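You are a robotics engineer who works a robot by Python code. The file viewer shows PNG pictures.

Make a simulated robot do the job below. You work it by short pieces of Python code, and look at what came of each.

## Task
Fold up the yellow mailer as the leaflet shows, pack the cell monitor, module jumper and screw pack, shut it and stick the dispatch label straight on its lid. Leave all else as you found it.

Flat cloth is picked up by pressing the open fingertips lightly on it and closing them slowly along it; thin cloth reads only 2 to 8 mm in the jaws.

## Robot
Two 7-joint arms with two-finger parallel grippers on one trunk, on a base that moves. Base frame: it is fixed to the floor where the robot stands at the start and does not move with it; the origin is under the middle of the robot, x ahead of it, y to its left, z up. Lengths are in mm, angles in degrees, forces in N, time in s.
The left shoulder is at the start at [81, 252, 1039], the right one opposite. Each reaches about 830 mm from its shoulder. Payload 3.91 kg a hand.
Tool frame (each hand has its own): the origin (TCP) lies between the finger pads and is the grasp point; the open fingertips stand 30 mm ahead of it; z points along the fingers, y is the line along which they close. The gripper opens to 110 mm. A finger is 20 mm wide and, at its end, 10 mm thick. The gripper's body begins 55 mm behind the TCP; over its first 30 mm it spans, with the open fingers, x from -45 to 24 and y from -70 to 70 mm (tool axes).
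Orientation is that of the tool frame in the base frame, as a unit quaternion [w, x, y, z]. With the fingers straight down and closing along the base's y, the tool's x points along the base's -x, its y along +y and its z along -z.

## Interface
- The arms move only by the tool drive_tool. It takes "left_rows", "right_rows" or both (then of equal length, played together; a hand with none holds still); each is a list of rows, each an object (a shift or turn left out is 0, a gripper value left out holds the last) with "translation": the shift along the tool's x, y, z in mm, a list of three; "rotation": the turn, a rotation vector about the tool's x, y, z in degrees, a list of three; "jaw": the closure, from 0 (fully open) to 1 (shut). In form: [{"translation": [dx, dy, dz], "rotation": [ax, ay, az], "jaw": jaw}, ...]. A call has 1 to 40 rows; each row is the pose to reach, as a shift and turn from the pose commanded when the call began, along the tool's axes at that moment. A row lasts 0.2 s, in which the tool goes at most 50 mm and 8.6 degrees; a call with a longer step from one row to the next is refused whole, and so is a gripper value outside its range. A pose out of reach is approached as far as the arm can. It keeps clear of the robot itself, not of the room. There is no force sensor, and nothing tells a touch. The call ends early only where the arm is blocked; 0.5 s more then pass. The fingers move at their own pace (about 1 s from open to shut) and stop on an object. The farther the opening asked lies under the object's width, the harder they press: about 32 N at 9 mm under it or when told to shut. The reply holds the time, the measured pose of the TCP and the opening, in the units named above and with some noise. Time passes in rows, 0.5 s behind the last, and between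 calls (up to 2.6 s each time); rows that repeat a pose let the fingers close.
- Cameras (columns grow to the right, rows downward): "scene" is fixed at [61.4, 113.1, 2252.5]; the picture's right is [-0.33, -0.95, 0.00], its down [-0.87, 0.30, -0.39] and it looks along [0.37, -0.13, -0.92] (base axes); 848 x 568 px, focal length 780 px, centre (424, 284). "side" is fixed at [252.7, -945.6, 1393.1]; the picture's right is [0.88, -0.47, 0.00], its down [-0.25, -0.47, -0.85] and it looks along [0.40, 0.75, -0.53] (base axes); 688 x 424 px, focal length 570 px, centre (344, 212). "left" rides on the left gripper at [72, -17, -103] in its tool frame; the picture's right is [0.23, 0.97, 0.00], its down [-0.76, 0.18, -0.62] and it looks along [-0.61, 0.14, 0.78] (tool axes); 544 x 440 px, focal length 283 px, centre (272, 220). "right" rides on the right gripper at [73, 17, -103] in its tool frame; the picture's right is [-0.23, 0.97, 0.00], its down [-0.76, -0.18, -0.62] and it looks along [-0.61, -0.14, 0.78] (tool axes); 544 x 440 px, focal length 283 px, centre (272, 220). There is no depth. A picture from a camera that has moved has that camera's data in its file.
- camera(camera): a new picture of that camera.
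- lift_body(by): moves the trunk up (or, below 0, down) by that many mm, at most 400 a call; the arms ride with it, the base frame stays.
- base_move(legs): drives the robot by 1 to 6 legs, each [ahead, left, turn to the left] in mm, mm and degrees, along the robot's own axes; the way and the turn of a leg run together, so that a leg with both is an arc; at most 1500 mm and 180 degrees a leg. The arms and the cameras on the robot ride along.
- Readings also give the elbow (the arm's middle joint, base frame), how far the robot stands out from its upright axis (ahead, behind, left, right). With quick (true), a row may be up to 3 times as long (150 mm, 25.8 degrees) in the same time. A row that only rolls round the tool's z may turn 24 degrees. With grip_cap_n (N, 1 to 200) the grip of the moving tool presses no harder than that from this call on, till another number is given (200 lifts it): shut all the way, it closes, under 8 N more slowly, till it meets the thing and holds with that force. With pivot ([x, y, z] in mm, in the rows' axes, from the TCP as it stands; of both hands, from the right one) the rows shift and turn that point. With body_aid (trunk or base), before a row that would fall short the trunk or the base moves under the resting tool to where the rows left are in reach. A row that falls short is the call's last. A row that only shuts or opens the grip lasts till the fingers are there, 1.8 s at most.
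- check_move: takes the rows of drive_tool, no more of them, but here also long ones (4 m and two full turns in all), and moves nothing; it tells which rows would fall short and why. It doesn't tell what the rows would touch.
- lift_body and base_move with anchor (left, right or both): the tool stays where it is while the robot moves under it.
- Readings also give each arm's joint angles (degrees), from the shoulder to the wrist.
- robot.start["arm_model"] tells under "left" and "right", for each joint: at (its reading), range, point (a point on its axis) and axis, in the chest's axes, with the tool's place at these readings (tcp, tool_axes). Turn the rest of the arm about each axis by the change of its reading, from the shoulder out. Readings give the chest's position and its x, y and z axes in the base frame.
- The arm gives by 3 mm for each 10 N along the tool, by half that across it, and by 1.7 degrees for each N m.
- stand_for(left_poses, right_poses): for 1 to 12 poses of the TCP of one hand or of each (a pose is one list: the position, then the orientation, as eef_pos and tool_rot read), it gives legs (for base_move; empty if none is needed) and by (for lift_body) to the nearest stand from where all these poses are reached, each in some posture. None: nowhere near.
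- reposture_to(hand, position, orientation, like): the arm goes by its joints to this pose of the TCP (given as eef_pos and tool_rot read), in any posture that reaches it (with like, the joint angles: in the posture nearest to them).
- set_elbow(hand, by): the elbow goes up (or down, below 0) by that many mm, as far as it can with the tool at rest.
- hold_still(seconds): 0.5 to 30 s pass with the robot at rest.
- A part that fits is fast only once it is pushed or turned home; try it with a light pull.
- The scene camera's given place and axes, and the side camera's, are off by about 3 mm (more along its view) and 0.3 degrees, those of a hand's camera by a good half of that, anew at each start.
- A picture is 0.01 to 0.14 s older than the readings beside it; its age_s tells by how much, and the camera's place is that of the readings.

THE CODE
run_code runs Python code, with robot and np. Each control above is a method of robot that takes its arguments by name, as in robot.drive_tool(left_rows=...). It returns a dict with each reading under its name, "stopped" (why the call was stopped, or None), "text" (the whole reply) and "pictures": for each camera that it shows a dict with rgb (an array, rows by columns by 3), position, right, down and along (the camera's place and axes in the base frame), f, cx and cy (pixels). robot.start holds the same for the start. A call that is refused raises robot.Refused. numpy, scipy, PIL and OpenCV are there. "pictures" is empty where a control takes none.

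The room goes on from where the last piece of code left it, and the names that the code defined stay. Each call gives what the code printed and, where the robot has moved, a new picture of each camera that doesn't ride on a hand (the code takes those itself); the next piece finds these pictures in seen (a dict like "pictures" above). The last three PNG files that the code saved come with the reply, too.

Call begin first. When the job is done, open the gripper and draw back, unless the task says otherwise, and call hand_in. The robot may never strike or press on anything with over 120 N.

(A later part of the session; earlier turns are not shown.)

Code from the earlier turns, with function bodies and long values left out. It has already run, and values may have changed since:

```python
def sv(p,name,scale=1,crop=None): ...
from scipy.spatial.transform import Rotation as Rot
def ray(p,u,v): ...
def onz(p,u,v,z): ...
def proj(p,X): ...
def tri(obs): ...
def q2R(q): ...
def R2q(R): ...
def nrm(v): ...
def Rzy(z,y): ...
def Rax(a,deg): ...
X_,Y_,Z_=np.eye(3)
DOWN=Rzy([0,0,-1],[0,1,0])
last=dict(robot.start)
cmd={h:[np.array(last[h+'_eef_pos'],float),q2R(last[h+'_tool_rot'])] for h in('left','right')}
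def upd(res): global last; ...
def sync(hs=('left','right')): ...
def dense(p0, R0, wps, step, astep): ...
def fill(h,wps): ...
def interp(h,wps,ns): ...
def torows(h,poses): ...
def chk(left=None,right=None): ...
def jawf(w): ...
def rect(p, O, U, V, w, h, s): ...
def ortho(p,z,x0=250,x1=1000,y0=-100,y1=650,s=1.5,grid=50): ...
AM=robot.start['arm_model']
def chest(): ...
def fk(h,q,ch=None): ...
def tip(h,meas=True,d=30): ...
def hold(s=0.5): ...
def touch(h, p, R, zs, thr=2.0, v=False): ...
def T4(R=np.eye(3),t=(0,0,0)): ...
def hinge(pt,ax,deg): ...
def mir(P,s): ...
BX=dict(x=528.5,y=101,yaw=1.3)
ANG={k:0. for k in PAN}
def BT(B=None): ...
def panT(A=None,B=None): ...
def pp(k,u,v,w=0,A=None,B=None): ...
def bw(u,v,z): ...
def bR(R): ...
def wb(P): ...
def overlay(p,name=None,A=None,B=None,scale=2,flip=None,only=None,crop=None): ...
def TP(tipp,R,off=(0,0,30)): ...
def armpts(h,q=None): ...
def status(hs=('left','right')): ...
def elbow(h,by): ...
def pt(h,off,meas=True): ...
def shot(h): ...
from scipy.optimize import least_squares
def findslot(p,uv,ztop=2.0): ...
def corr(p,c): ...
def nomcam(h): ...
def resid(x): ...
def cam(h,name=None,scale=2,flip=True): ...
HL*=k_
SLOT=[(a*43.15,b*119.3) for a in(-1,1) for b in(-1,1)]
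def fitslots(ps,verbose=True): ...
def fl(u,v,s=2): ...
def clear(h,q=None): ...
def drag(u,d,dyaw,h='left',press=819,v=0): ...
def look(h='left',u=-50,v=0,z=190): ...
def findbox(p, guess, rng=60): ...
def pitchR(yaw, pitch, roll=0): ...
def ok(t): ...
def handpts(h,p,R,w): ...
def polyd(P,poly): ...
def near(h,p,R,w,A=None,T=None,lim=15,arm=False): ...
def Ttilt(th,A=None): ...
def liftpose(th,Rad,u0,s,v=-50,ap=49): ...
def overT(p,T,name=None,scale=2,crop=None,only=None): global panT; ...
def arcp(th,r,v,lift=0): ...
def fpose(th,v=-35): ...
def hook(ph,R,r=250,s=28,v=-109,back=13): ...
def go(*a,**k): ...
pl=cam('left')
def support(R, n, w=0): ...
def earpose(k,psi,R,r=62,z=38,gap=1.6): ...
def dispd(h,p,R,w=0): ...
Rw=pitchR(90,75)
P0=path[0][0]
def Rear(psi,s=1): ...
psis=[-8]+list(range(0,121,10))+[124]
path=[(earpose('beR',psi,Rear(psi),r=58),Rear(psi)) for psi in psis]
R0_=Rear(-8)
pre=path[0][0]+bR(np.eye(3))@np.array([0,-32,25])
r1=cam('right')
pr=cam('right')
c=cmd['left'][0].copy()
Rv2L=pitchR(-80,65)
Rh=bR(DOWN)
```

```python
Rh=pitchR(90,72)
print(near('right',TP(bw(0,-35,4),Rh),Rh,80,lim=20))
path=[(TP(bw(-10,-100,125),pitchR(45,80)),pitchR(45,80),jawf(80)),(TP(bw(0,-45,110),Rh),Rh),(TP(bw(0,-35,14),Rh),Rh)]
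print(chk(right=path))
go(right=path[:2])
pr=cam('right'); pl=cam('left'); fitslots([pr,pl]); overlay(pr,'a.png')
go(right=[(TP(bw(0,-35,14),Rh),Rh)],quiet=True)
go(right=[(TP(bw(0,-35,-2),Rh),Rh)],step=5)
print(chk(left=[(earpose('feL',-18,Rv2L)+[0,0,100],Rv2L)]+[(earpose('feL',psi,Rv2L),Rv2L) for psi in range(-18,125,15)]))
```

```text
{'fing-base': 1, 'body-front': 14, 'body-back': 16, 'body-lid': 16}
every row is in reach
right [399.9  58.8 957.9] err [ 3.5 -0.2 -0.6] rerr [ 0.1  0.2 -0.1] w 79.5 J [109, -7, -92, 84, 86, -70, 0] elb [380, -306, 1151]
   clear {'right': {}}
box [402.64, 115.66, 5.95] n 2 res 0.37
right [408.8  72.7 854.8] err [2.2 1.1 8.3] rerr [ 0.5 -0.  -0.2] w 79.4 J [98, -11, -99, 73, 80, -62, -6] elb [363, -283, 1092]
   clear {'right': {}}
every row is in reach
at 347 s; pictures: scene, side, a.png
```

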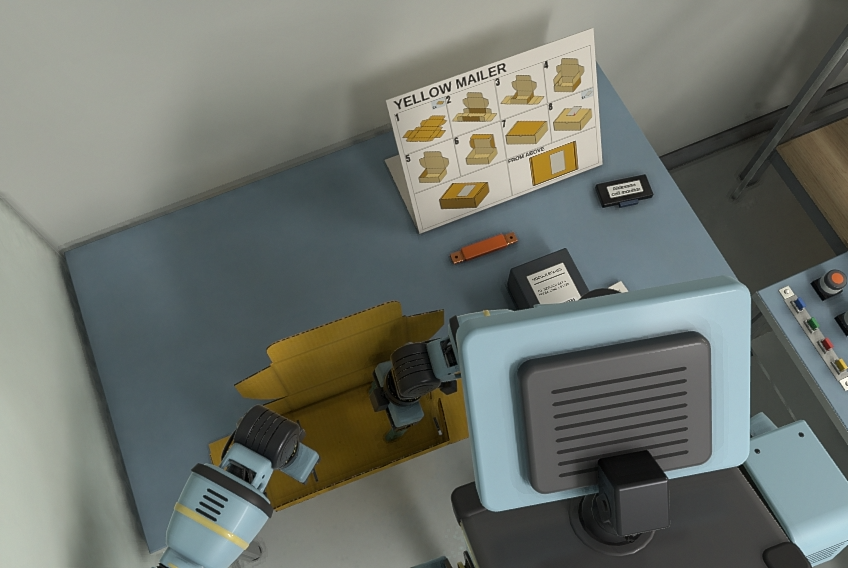

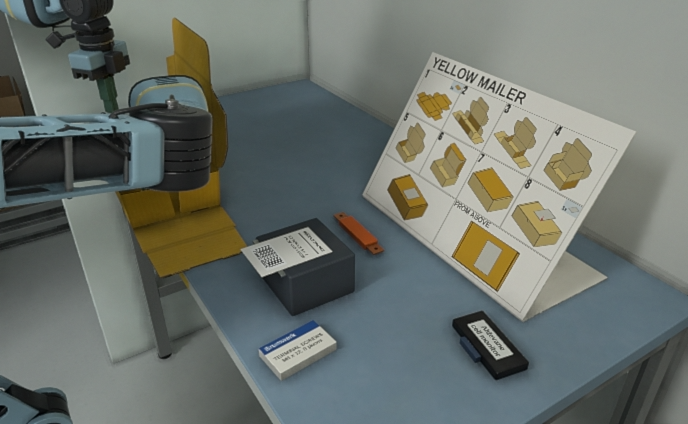

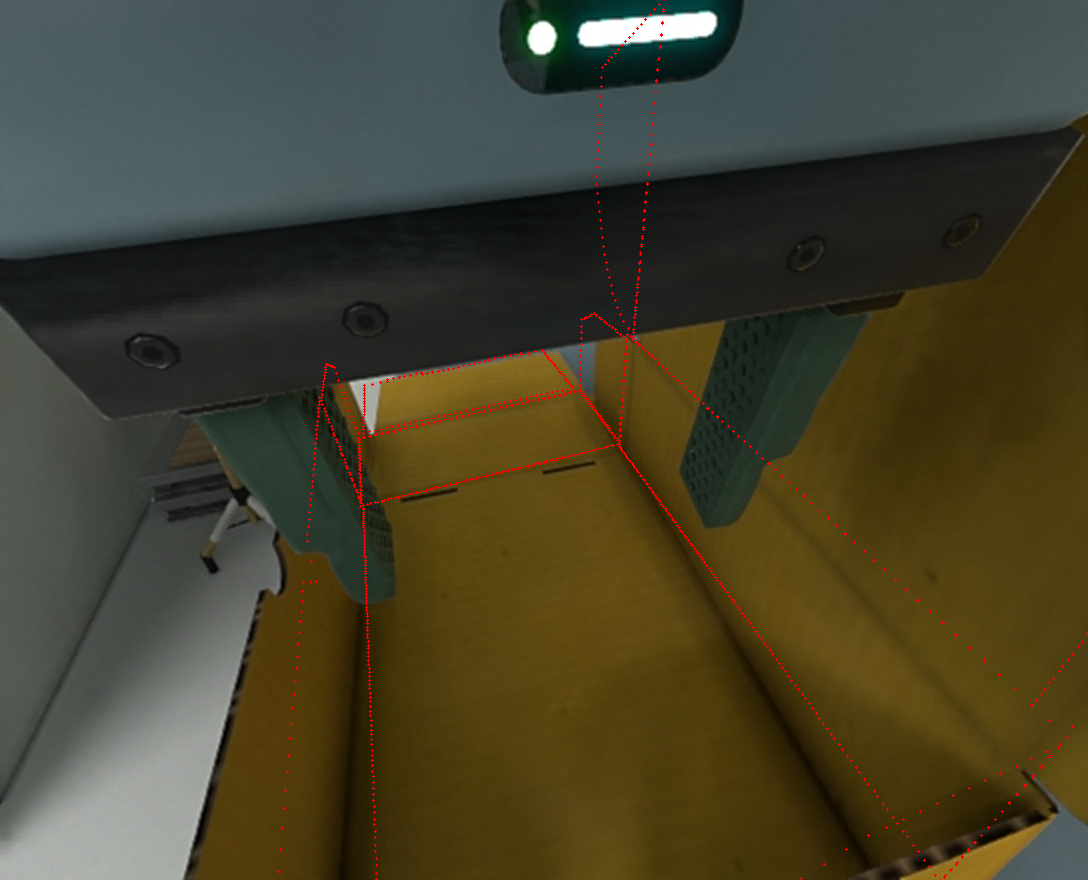

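```python
BX.update(x=394.8,y=113.4,yaw=1.95)
def fitslots(ps,verbose=True):
    P=[];Q=[]
    for p in ps:
        for uv in SLOT:
            q=findslot(p,uv,1.7)
            if q is not None: P.append(uv);Q.append(onz(p,q[0],q[1],821.7)[:2])
    P=np.array(P);Q=np.array(Q)
    if len(P)<1: print('no slots'); return
    x0=np.array([BX['x'],BX['y'],BX['yaw']])
    f=lambda x:np.r_[(P@Rax(Z_,x[2])[:2,:2].T+x[:2]-Q).ravel()/1.5,(x-x0)/[4,4,0.8]]
    s=least_squares(f,x0)
    BX.update(x=s.x[0],y=s.x[1],yaw=s.x[2])
    if verbose: print('box',np.round(s.x,2).tolist(),'n',len(P),'res',np.round(np.abs(s.fun[:-3]).max()*1.5,2))
overlay(pr,'c.png')
go(right=[(cmd['right'][0]+[0,0,14],None)],step=6,quiet=True)
go(right=[(TP(bw(-2,-35,12),Rh),Rh),(TP(bw(-2,-35,-2),Rh),Rh)],step=5)
Rv2L=pitchR(-80,65)
go(left=[(earpose('feL',-18,Rv2L)+[0,0,100],Rv2L)])
go(left=[(earpose('feL',-18,Rv2L),Rv2L)])
go(left=[(earpose('feL',psi,Rv2L),Rv2L) for psi in list(range(-10,121,10))+[123]],step=10); hold(0.6)
l1=cam('left')
go(left=[(earpose('feL',psi,Rv2L),Rv2L) for psi in range(110,59,-10)],step=12,quiet=True)
c=cmd['left'][0].copy()
RwL=pitchR(-90,75)
go(left=[(c+[0,0,70],Rv2L),(TP(bw(-10,170,120),RwL),RwL,0)])
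pl=cam('left'); fitslots([pl]); overlay(pl,'a.png',A={'feL':87}); overlay(l1,'b.png',A={'feL':123})
```

```text
right [395.2  68.8 854.5] err [ 0.9 -0.3  8. ] rerr [ 0.2 -0.   0.2] w 79.6 J [98, -10, -99, 76, 79, -62, -4] elb [362, -290, 1088]
   clear {'right': {}}
left [271.1 298.2 988. ] err [-0.5 -0.3  2.5] rerr [ 0.1 -0.1 -0.1] w 0.2 J [130, 114, -106, 131, 107, -82, -61] elb [-45, 439, 1134]
   clear {'left': {'lwall': 67}}
left [271.8 300.5 886.5] err [0.2 2.  1. ] rerr [0.2 0.  0. ] w 0.2 J [126, 111, -121, 126, 98, -66, -67] elb [-39, 446, 1136]
   clear {'left': {'lwall': 63}}
left [366.1 225.  888.5] err [ 0.4  0.3 -0.2] rerr [ 0.3 -0.1  0. ] w 0.2 J [121, 87, -119, 122, 98, -54, -50] elb [101, 452, 1166]
   clear {'left': {'lwall': 48}}
left [377.1 292.  969.8] err [-1.7  1.3  0.8] rerr [ 0.3 -0.3  0.1] w 109.7 J [125, 89, -106, 116, 101, -79, -62] elb [91, 457, 1177]
   clear {'left': {'lwall': 53}}
box [395.0, 113.06, 1.92] n 1 res 0.05
at 363 s; pictures: scene, side, c.png, a.png, b.png
```

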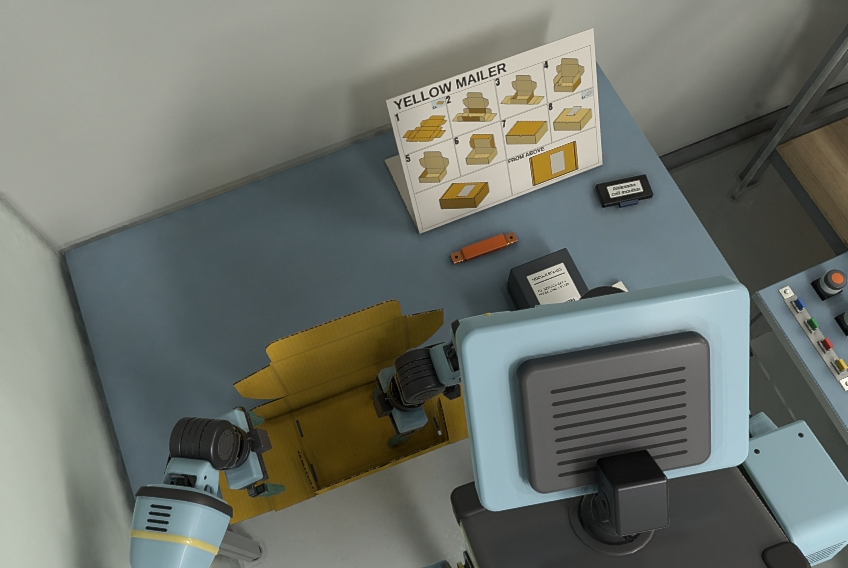

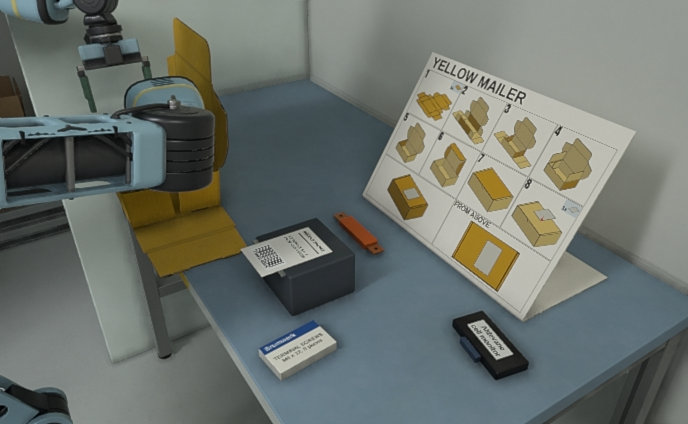

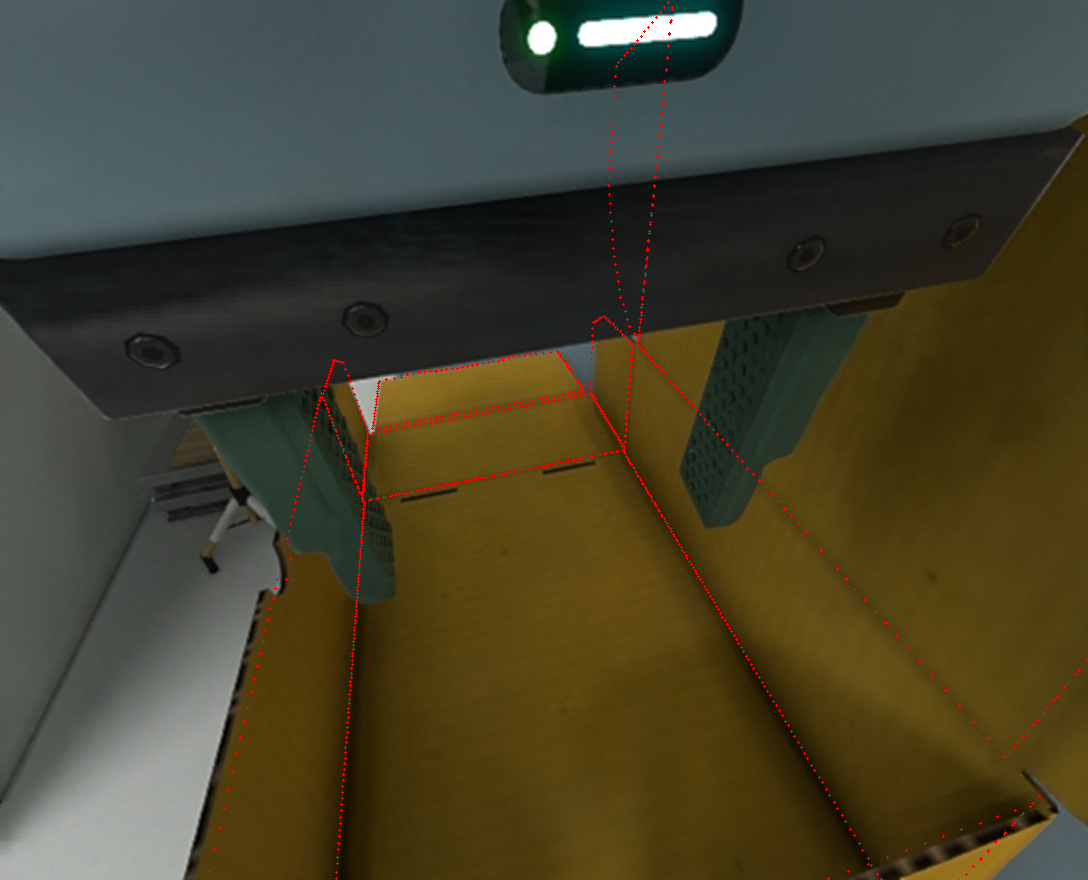

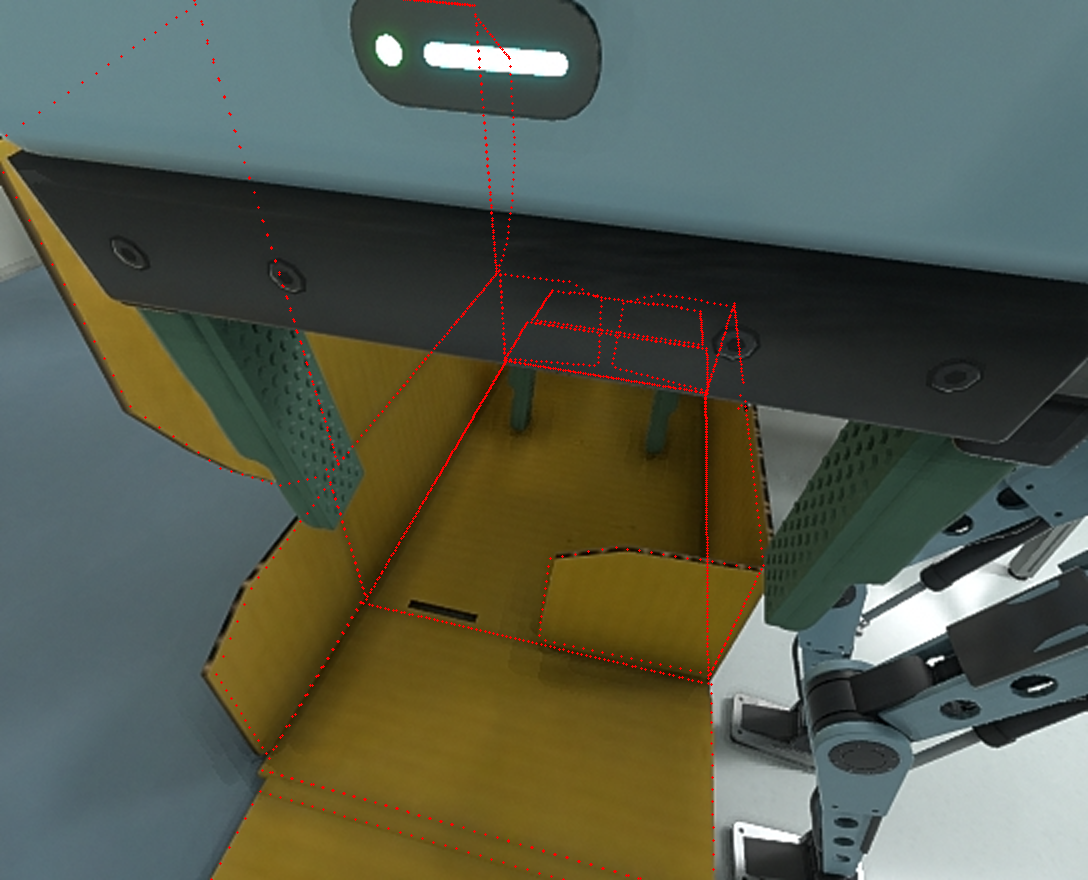

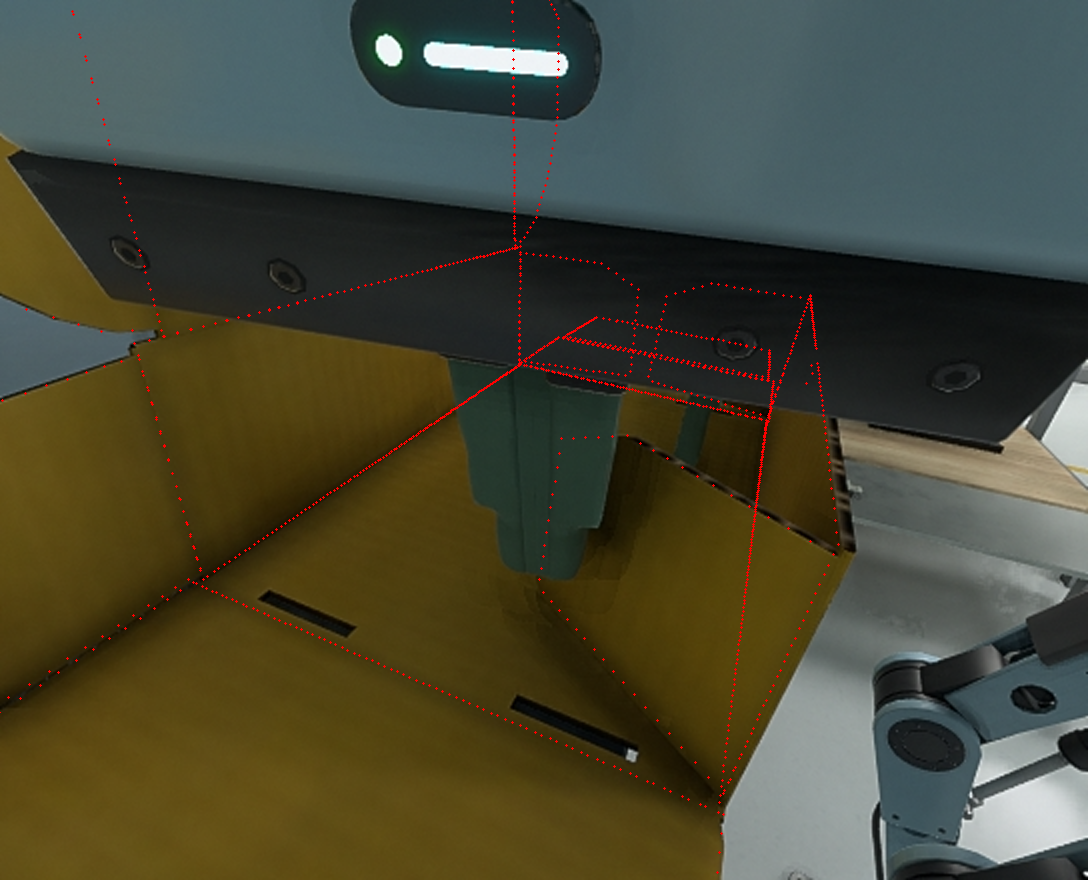

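```python
ANG.update(feL=87,back=85.5,front=87.5)
def ikstep(h,q,P,R,it=8):
    q=np.array(q,float); rg=np.array(AM[h]['range'])
    for _ in range(it):
        p,Rc,pts=fk(h,q); e=np.r_[P-p,200*Rot.from_matrix(R@Rc.T).as_rotvec()]
        if np.linalg.norm(e)<0.3: break
        J=np.zeros((6,7))
        for i in range(7):
            d=q.copy();d[i]+=0.1;p2,R2,_=fk(h,d);J[:,i]=np.r_[p2-p,200*Rot.from_matrix(R2@Rc.T).as_rotvec()]/0.1
        q=np.clip(q+J.T@np.linalg.solve(J@J.T+0.05*np.eye(6),e),rg[:,0],rg[:,1])
    return q
def predict(h,wps):
    W=fill(h,wps); ns=dense(*cmd[h],W,40,12); q=np.array(last[h+'_joint angles']); mn={}
    for P,R,j in interp(h,W,ns):
        q=ikstep(h,q,P,R)
        for k,v in clear(h,q).items(): mn[k]=min(mn.get(k,999),v)
    return mn,np.round(q).astype(int).tolist(),fk(h,q)[2][3].round()
pathL=[(earpose('beL',psi,Rear(psi,-1),r=58),Rear(psi,-1)) for psi in psis]
print([near('left',P,R,0,A={'beL':max(psi,0)},lim=10) for psi,(P,R) in zip(psis,pathL)])
R0_=Rear(-8,-1); pre=pathL[0][0]+bR(np.eye(3))@np.array([0,30,25])
ap=[(TP(bw(0,225,125),R0_),R0_,1),(pre+[0,0,60],R0_),(pre,R0_)]
print(predict('left',ap[:1]),predict('left',ap),predict('left',ap+pathL)); print(chk(left=ap+pathL))
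```

```text
[{'fing-beL': 4}, {'fing-beL': 1}, {'fing-beL': 1}, {'fing-beL': 1}, {'fing-beL': 0}, {'fing-beL': 0}, {'fing-beL': 0}, {'fing-beL': 0}, {'fing-beL': 0}, {'fing-beL': 0}, {'fing-beL': 1}, {'fing-beL': 1}, {'fing-feL': 9, 'fing-beL': 1}, {'fing-feL': 6, 'fing-beL': 1}, {'fing-feL': 8, 'fing-beL': 1}]
({'lwall': 6}, [125, 104, -110, 108, 121, -61, -65], array([   7.,  455., 1155.])) ({'lwall': 6}, [116, 78, -116, 85, 135, -48, -75], array([ 149.,  445., 1168.])) ({'lwall': 6, 'table': 55}, [110, 87, -119, 111, 138, -32, -81], array([  96.,  455., 1159.]))
every row is in reach
at 363 s; pictures: scene, side
```

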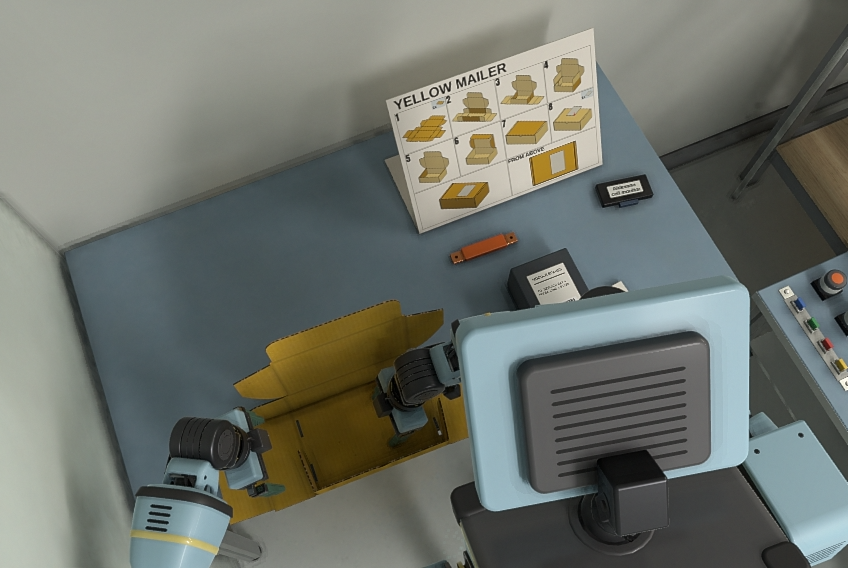

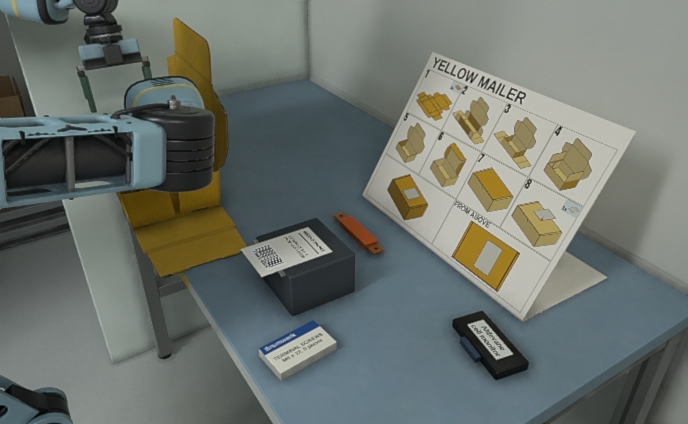

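```python
def sweep(h,wps,w=0,A=None,lim=12):
    W=fill(h,wps); ns=dense(*cmd[h],W,8,4); mn={}; T=panT(A)
    for P,R,j in interp(h,W,ns):
        for k,v in near(h,P,R,w,T=T,lim=lim).items(): mn[k]=min(mn.get(k,99),v)
    return mn
def RearL(psi):
    t=np.clip(psi/70,0,1); return pitchR(-(48+17*t),50-10*t)
pathL=[(earpose('beL',psi,RearL(psi),r=58),RearL(psi)) for psi in psis]
print([near('left',P,R,0,A={'beL':max(psi,0)},lim=10) for psi,(P,R) in zip(psis,pathL)])
R0_=RearL(-8); print(wb(pathL[0][0]+R0_[:,2]*30))
ap=[(TP(bw(10,185,105),R0_),R0_,1),(TP(bw(40,205,85),R0_),R0_),(TP(bw(115,205,75),R0_),R0_),pathL[0]]
print(sweep('left',ap),predict('left',ap),predict('left',ap+pathL)); print(chk(left=ap+pathL))
```

```text
[{'fing-beL': 8, 'body-wL': 3}, {'fing-beL': 2}, {'fing-beL': 0}, {'fing-beL': 2}, {'fing-beL': 0}, {'fing-beL': 0}, {'fing-beL': 0}, {'fing-beL': 0}, {'fing-beL': 0}, {'fing-beL': 0}, {'fing-beL': 1}, {'fing-beL': 1}, {'fing-feL': 9, 'fing-beL': 1}, {'fing-feL': 6, 'fing-beL': 1}, {'fing-feL': 8, 'fing-beL': 1}]
[128.9 174.3  35.9]
{'fing-beL': 7, 'body-wL': 3} ({'lwall': 24}, [117, 78, -121, 95, 125, -32, -55], array([ 150.,  444., 1166.])) ({'lwall': 24, 'table': 54}, [113, 87, -121, 111, 138, -31, -81], array([  97.,  455., 1160.]))
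every row is in reach
at 363 s; pictures: scene, side
```

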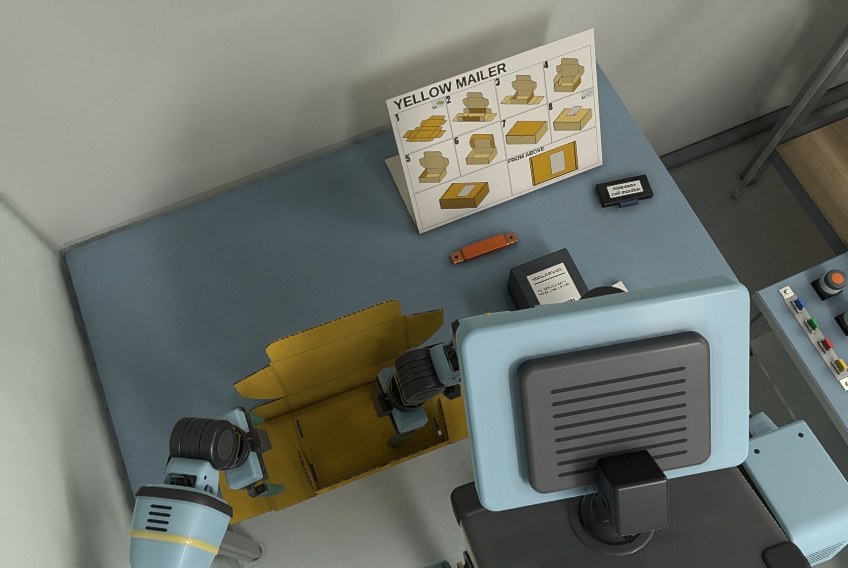

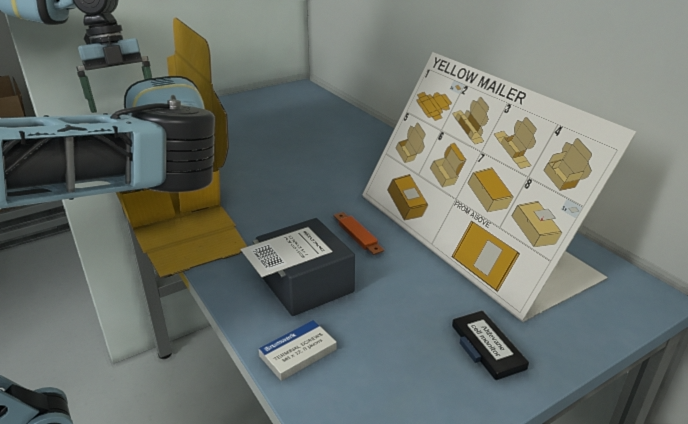

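```python
pathL[0]=(earpose('beL',-4,R0_,r=58),R0_)
go(left=ap[:1]); go(left=ap[1:3],step=25)
go(left=pathL,step=10); hold(0.6)
l1=cam('left')
go(left=pathL[::-1][1:7],step=12,quiet=True)
c=cmd['left'][0].copy()
go(left=[(c+[-10,15,60],None),(TP(bw(-10,170,120),RwL),RwL,0)])
pl=cam('left'); overlay(pl,'a.png',A={'beL':88}); overlay(l1,'b.png',A={'beL':124})
```

```text
left [385.1 312.8 946.5] err [-0.3  0.6 -1.5] rerr [ 0.2  0.1 -0. ] w 0.0 J [124, 104, -113, 119, 107, -48, -42] elb [1, 454, 1146]
   clear {'left': {'lwall': 45}}
left [490.3 337.1 917.3] err [ 0.6  1.4 -0.7] rerr [ 0.2  0.2 -0.1] w 0.0 J [120, 84, -115, 96, 121, -42, -54] elb [117, 454, 1161]
   clear {'left': {'lwall': 33}}
left [415.1 232.3 883.1] err [2.5 0.7 0.3] rerr [ 0.3  0.2 -0. ] w 0.0 J [113, 88, -119, 112, 135, -33, -78] elb [94, 455, 1152]
   clear {'left': {'table': 56, 'lwall': 50}}
left [378.2 290.  969. ] err [-0.8 -0.4  0. ] rerr [ 0.3 -0.  -0.2] w 109.7 J [117, 89, -96, 117, 102, -80, -62] elb [95, 454, 1168]
   clear {'left': {'lwall': 53}}
at 377 s; pictures: scene, side, a.png, b.png
```

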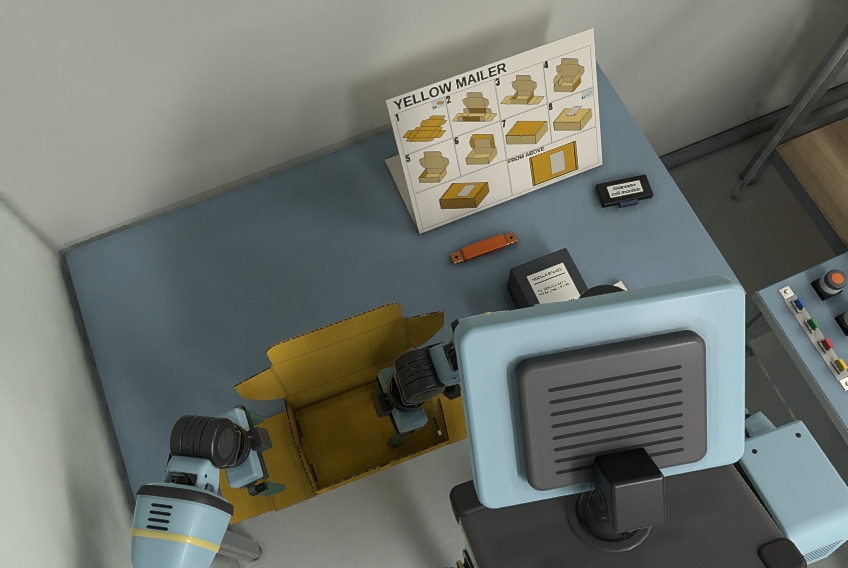

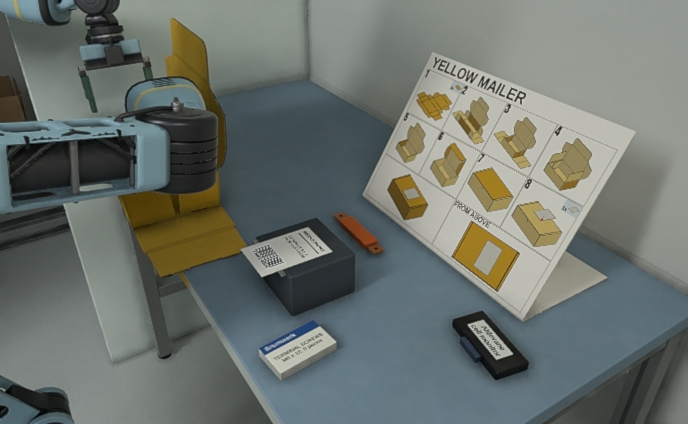

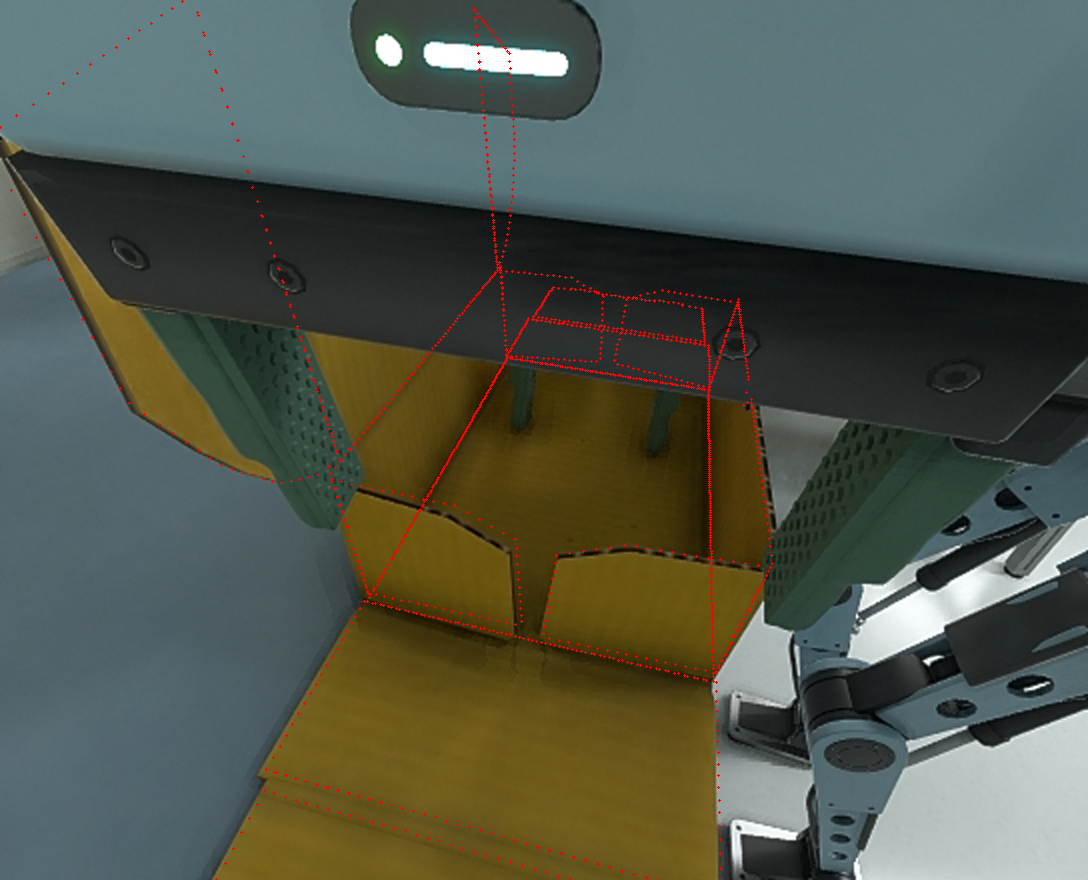

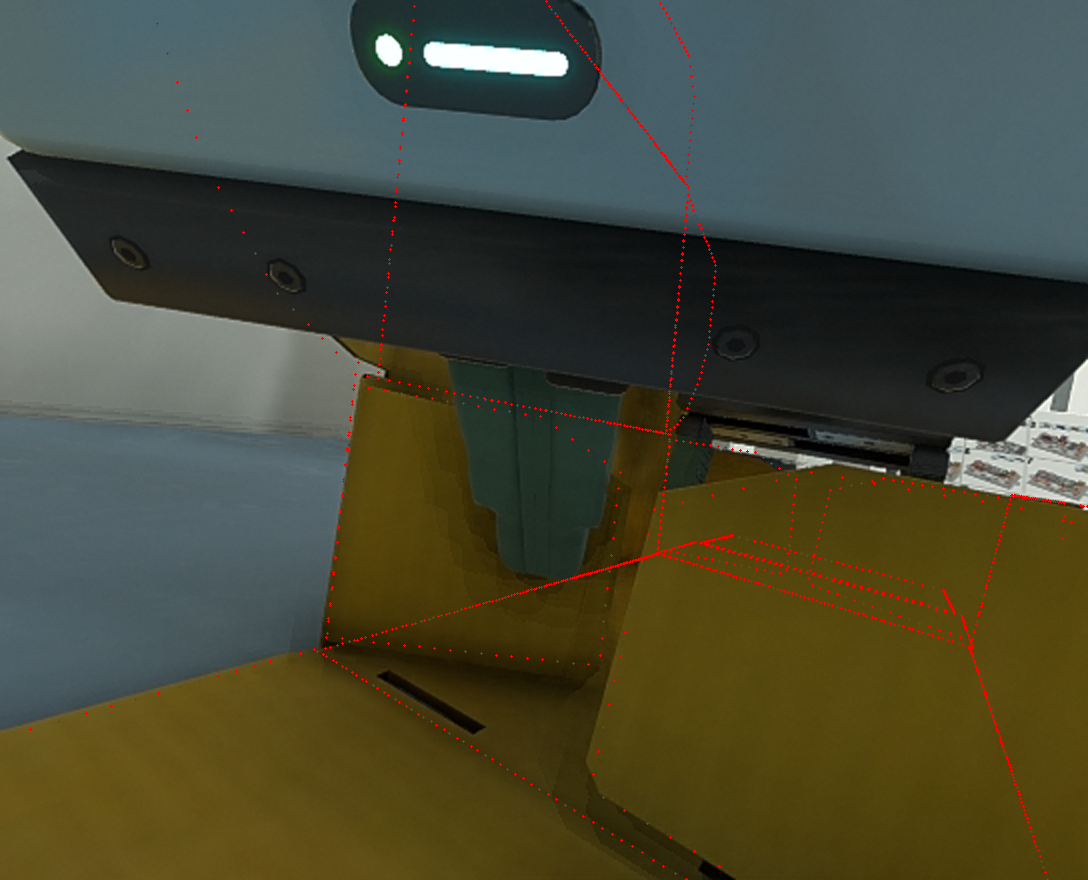

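```python
ANG.update(beL=83,back=86)
def edgex(y): return 362.4+(313-362.4)*(y+124.3)/(531+124.3)
def sidehook(th,s,R,r=68,depth=None,extra=0):
    t=np.radians(th); depth=np.clip(5+th*0.6,5,20) if depth is None else depth
    d=14*np.cos(t)+10*abs(np.sin(t))+1.6+extra
    A=bw(-82.4,s*(HL+r*np.cos(t)+d*np.sin(t)),1.6+r*np.sin(t)-d*np.cos(t))
    return TP(A+R[:,2]*depth/(R[:,2]@bR(np.eye(3))[:,0]),R)
Rk=pitchR(0,45)
P=sidehook(0,1,Rk,extra=4); tp=P+Rk@np.array([-10,0,30]); print(tp,edgex(tp[1]))
for th in(0,20,45,70,88): print(th,near('left',sidehook(th,1,Rk),Rk,0,A={'sideL':th}))
ap=[(TP(bw(-90,190,90),Rk),Rk,1),(P-Rk[:,2]*35+[-8,0,20],Rk),(P-Rk[:,2]*25,Rk),(P,Rk)]
path=[(sidehook(th,1,Rk),Rk) for th in range(0,89,8)]
print(sweep('left',ap),predict('left',ap+path)); print(chk(left=ap+path))
```

```text
[318.2 303.1 804.1] 330.1767475305387
0 {'fing-sideL': 2, 'fing-spL': 6, 'fing-inL': 8}
20 {'fing-sideL': 4, 'fing-spL': 8, 'fing-inL': 10, 'body-front': 11, 'body-feL': 12}
45 {'fing-sideL': 4, 'fing-spL': 9, 'fing-inL': 10, 'body-inL': 15}
70 {'fing-sideL': 1, 'fing-spL': 7, 'fing-inL': 10}
88 {'fing-front': 4, 'fing-feL': 0, 'fing-sideL': 2, 'fing-spL': 7, 'fing-inL': 7}
{'fing-sideL': 4, 'fing-spL': 6, 'fing-inL': 9} ({'lwall': 59}, [136, 120, -147, 144, 14, -52, 57], array([ -78.,  420., 1087.]))
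left hand would fall short: row 1, 2, 13, 14, 15, 16 (row 1: joint 4 at its end (1 is at the shoulder); short by 27.0 mm and 23.0 degrees; the last pose is in reach with the trunk moved by 50.0 mm; with body_aid the robot looks for a place from which the rows are in reach)
at 377 s; pictures: scene, side
```

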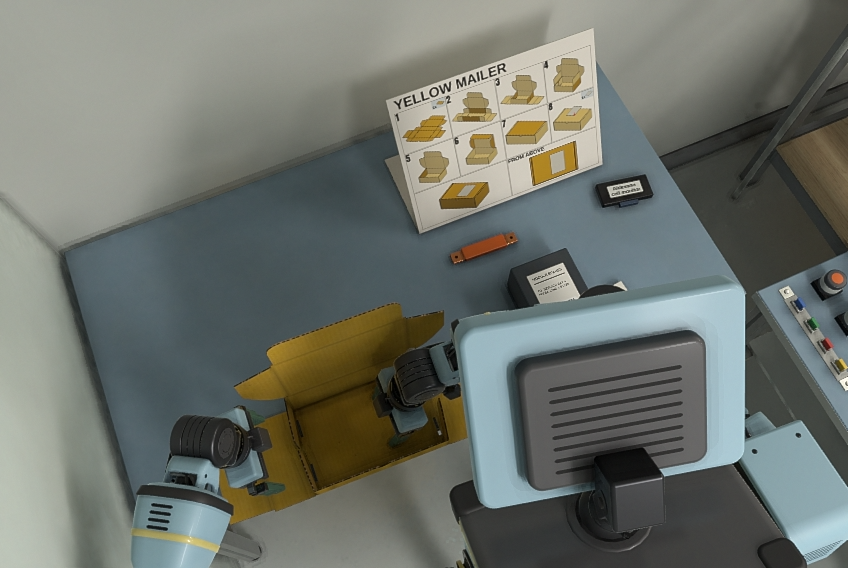

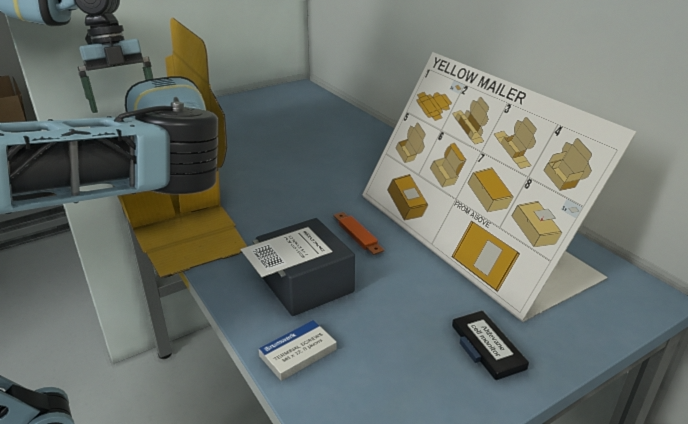

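```python
def basemove(leg,anchor=None):
    res=robot.base_move(legs=[leg],**({'anchor':anchor} if anchor else {})); upd(res); sync(); print(res['stopped'],last['robot x, y, heading'],last['stands out']); status()
go(right=[(cmd['right'][0]+[0,0,22],None)],step=6,quiet=True)
basemove([-70,15,0],'both')
go(right=[(TP(bw(-2,-35,12),Rh),Rh),(TP(bw(-2,-35,-2),Rh),Rh)],step=5)
print(sweep('left',ap),predict('left',ap+path)); print(chk(left=ap+path))
```

```text
None [-67.0, -115.7, 0.2] [525.0, 280.0, 634.0, 316.0]
left [380.8 291.  968.3] err [0. 0. 0.] rerr [0. 0. 0.] w 109.7 J [115, 76, -94, 104, 102, -80, -62] elb [90, 456, 1168]
right [396.7  69.1 868.5] err [0. 0. 0.] rerr [0. 0. 0.] w 79.5 J [101, -10, -94, 66, 85, -66, -17] elb [302, -281, 1092]
   clear {'left': {'lwall': 51}, 'right': {}}
right [393.6  67.1 855.1] err [-0.9 -1.6  8.6] rerr [0.4 0.  0.1] w 79.5 J [99, -10, -95, 65, 83, -64, -17] elb [299, -280, 1087]
   clear {'right': {}}
{'fing-sideL': 4, 'fing-spL': 6, 'fing-inL': 9} ({'lwall': 53}, [124, 91, -138, 144, 10, -55, 85], array([   5.,  473., 1149.]))
left hand would fall short: row 1, 2 (row 1: joint 4 at its end (1 is at the shoulder); short by 10.0 mm and 8.0 degrees; another posture of the arm reaches the last pose; with body_aid the robot looks for a place from which the rows are in reach)
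at 382 s; pictures: scene, side
```

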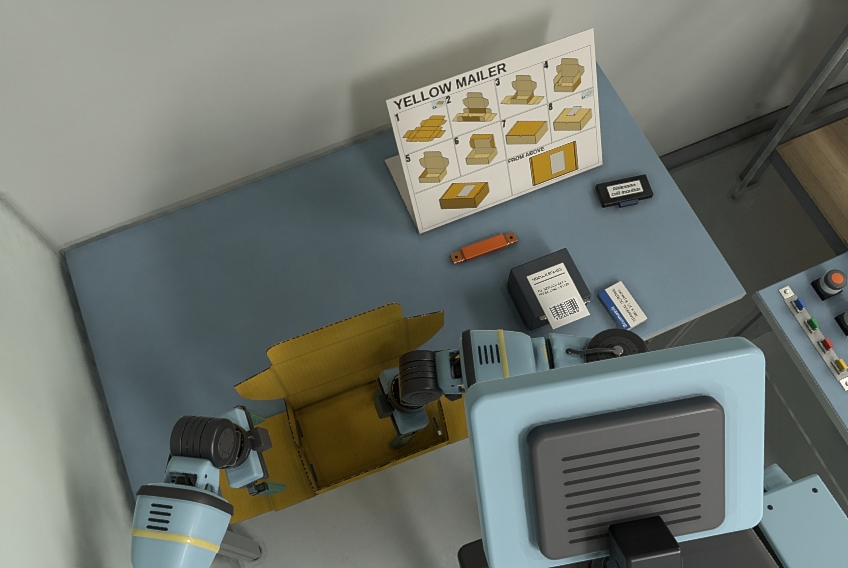

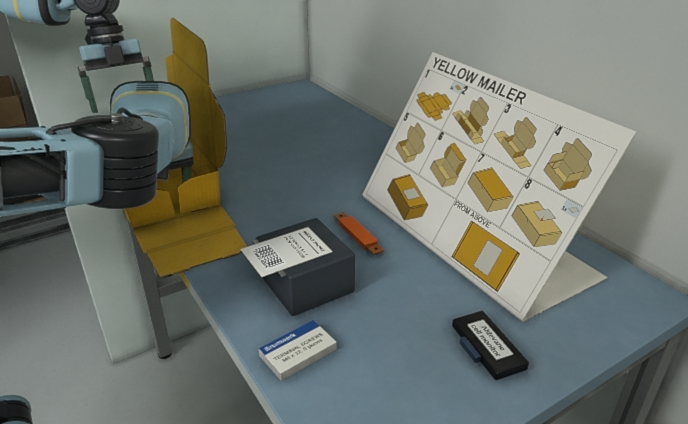

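```python
def RkL(th): return pitchR(-5-np.clip(th-40,0,50)*0.3,47)
Rk=RkL(0);P=sidehook(0,1,Rk,extra=4)
for th in(0,20,35,50,70,86): print(th,near('left',sidehook(th,1,RkL(th)),RkL(th),0,A={'sideL':th}))
ap=[(TP(bw(-70,215,60),pitchR(-30,60)),pitchR(-30,60),1),(TP(bw(-105,205,25),Rk),Rk),(P-Rk[:,2]*25,Rk),(P,Rk)]
path=[(sidehook(th,1,RkL(th)),RkL(th)) for th in list(range(0,81,8))+[86]]
print(sweep('left',ap),predict('left',ap+path)); print(chk(left=ap+path))
```

```text
0 {'fing-sideL': 1, 'fing-spL': 4, 'fing-inL': 7}
20 {'fing-sideL': 3, 'fing-spL': 7, 'fing-inL': 9, 'body-front': 14, 'body-feL': 15}
35 {'fing-sideL': 3, 'fing-spL': 8, 'fing-inL': 11, 'body-inL': 9}
50 {'fing-sideL': 3, 'fing-spL': 9, 'fing-inL': 11, 'body-inL': 5}
70 {'fing-sideL': 2, 'fing-spL': 9, 'fing-inL': 12, 'body-inL': 10}
86 {'fing-front': 3, 'fing-feL': 0, 'fing-sideL': 0, 'fing-spL': 9, 'fing-inL': 10, 'body-inL': 13}
{'fing-sideL': 3, 'fing-spL': 5, 'fing-inL': 7} ({'lwall': 48}, [121, 98, -130, 138, 30, -35, 51], array([ -34.,  472., 1146.]))
every row is in reach
at 382 s; pictures: scene, side
```

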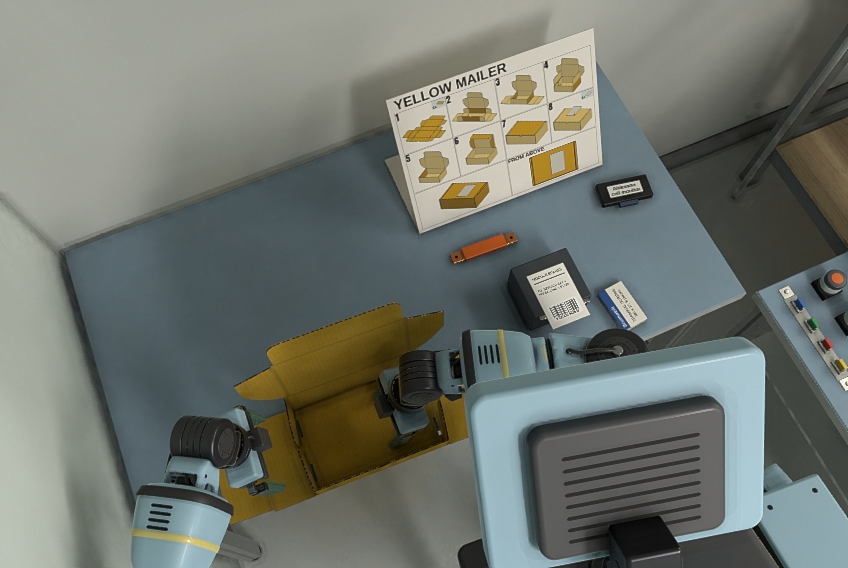

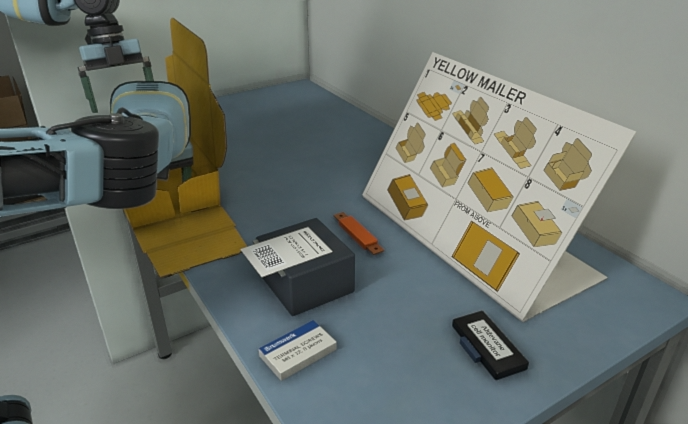

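```python
go(left=ap[:2]); go(left=ap[2:],step=12)
l0=cam('left')
go(left=path[:7],step=6)
l1=cam('left'); pr=cam('right')
overlay(l0,'a.png');overlay(l1,'b.png',A={'sideL':48});overlay(cam('scene'),'c.png',A={'sideL':48},scale=3,crop=(180,260,500,560))
```

```text
left [261.1 315.  869. ] err [-1.6 -0.5  2.1] rerr [ 0.  -0.3 -0.1] w 0.0 J [116, 111, -130, 139, 19, -34, 59] elb [-110, 458, 1144]
   clear {'left': {}}
left [290.1 303.6 818.7] err [-0.7  0.   0.1] rerr [-0.  -0.3 -0.3] w 0.0 J [118, 95, -142, 130, -1, -35, 84] elb [-26, 472, 1142]
   clear {'left': {}}
left [304.7 293.7 859. ] err [-1.5 -0.2 -1.1] rerr [0.1 0.  0.2] w 0.0 J [112, 97, -129, 134, 14, -36, 71] elb [-30, 472, 1153]
   clear {'left': {}}
at 389 s; pictures: scene, side, a.png, b.png, c.png
```

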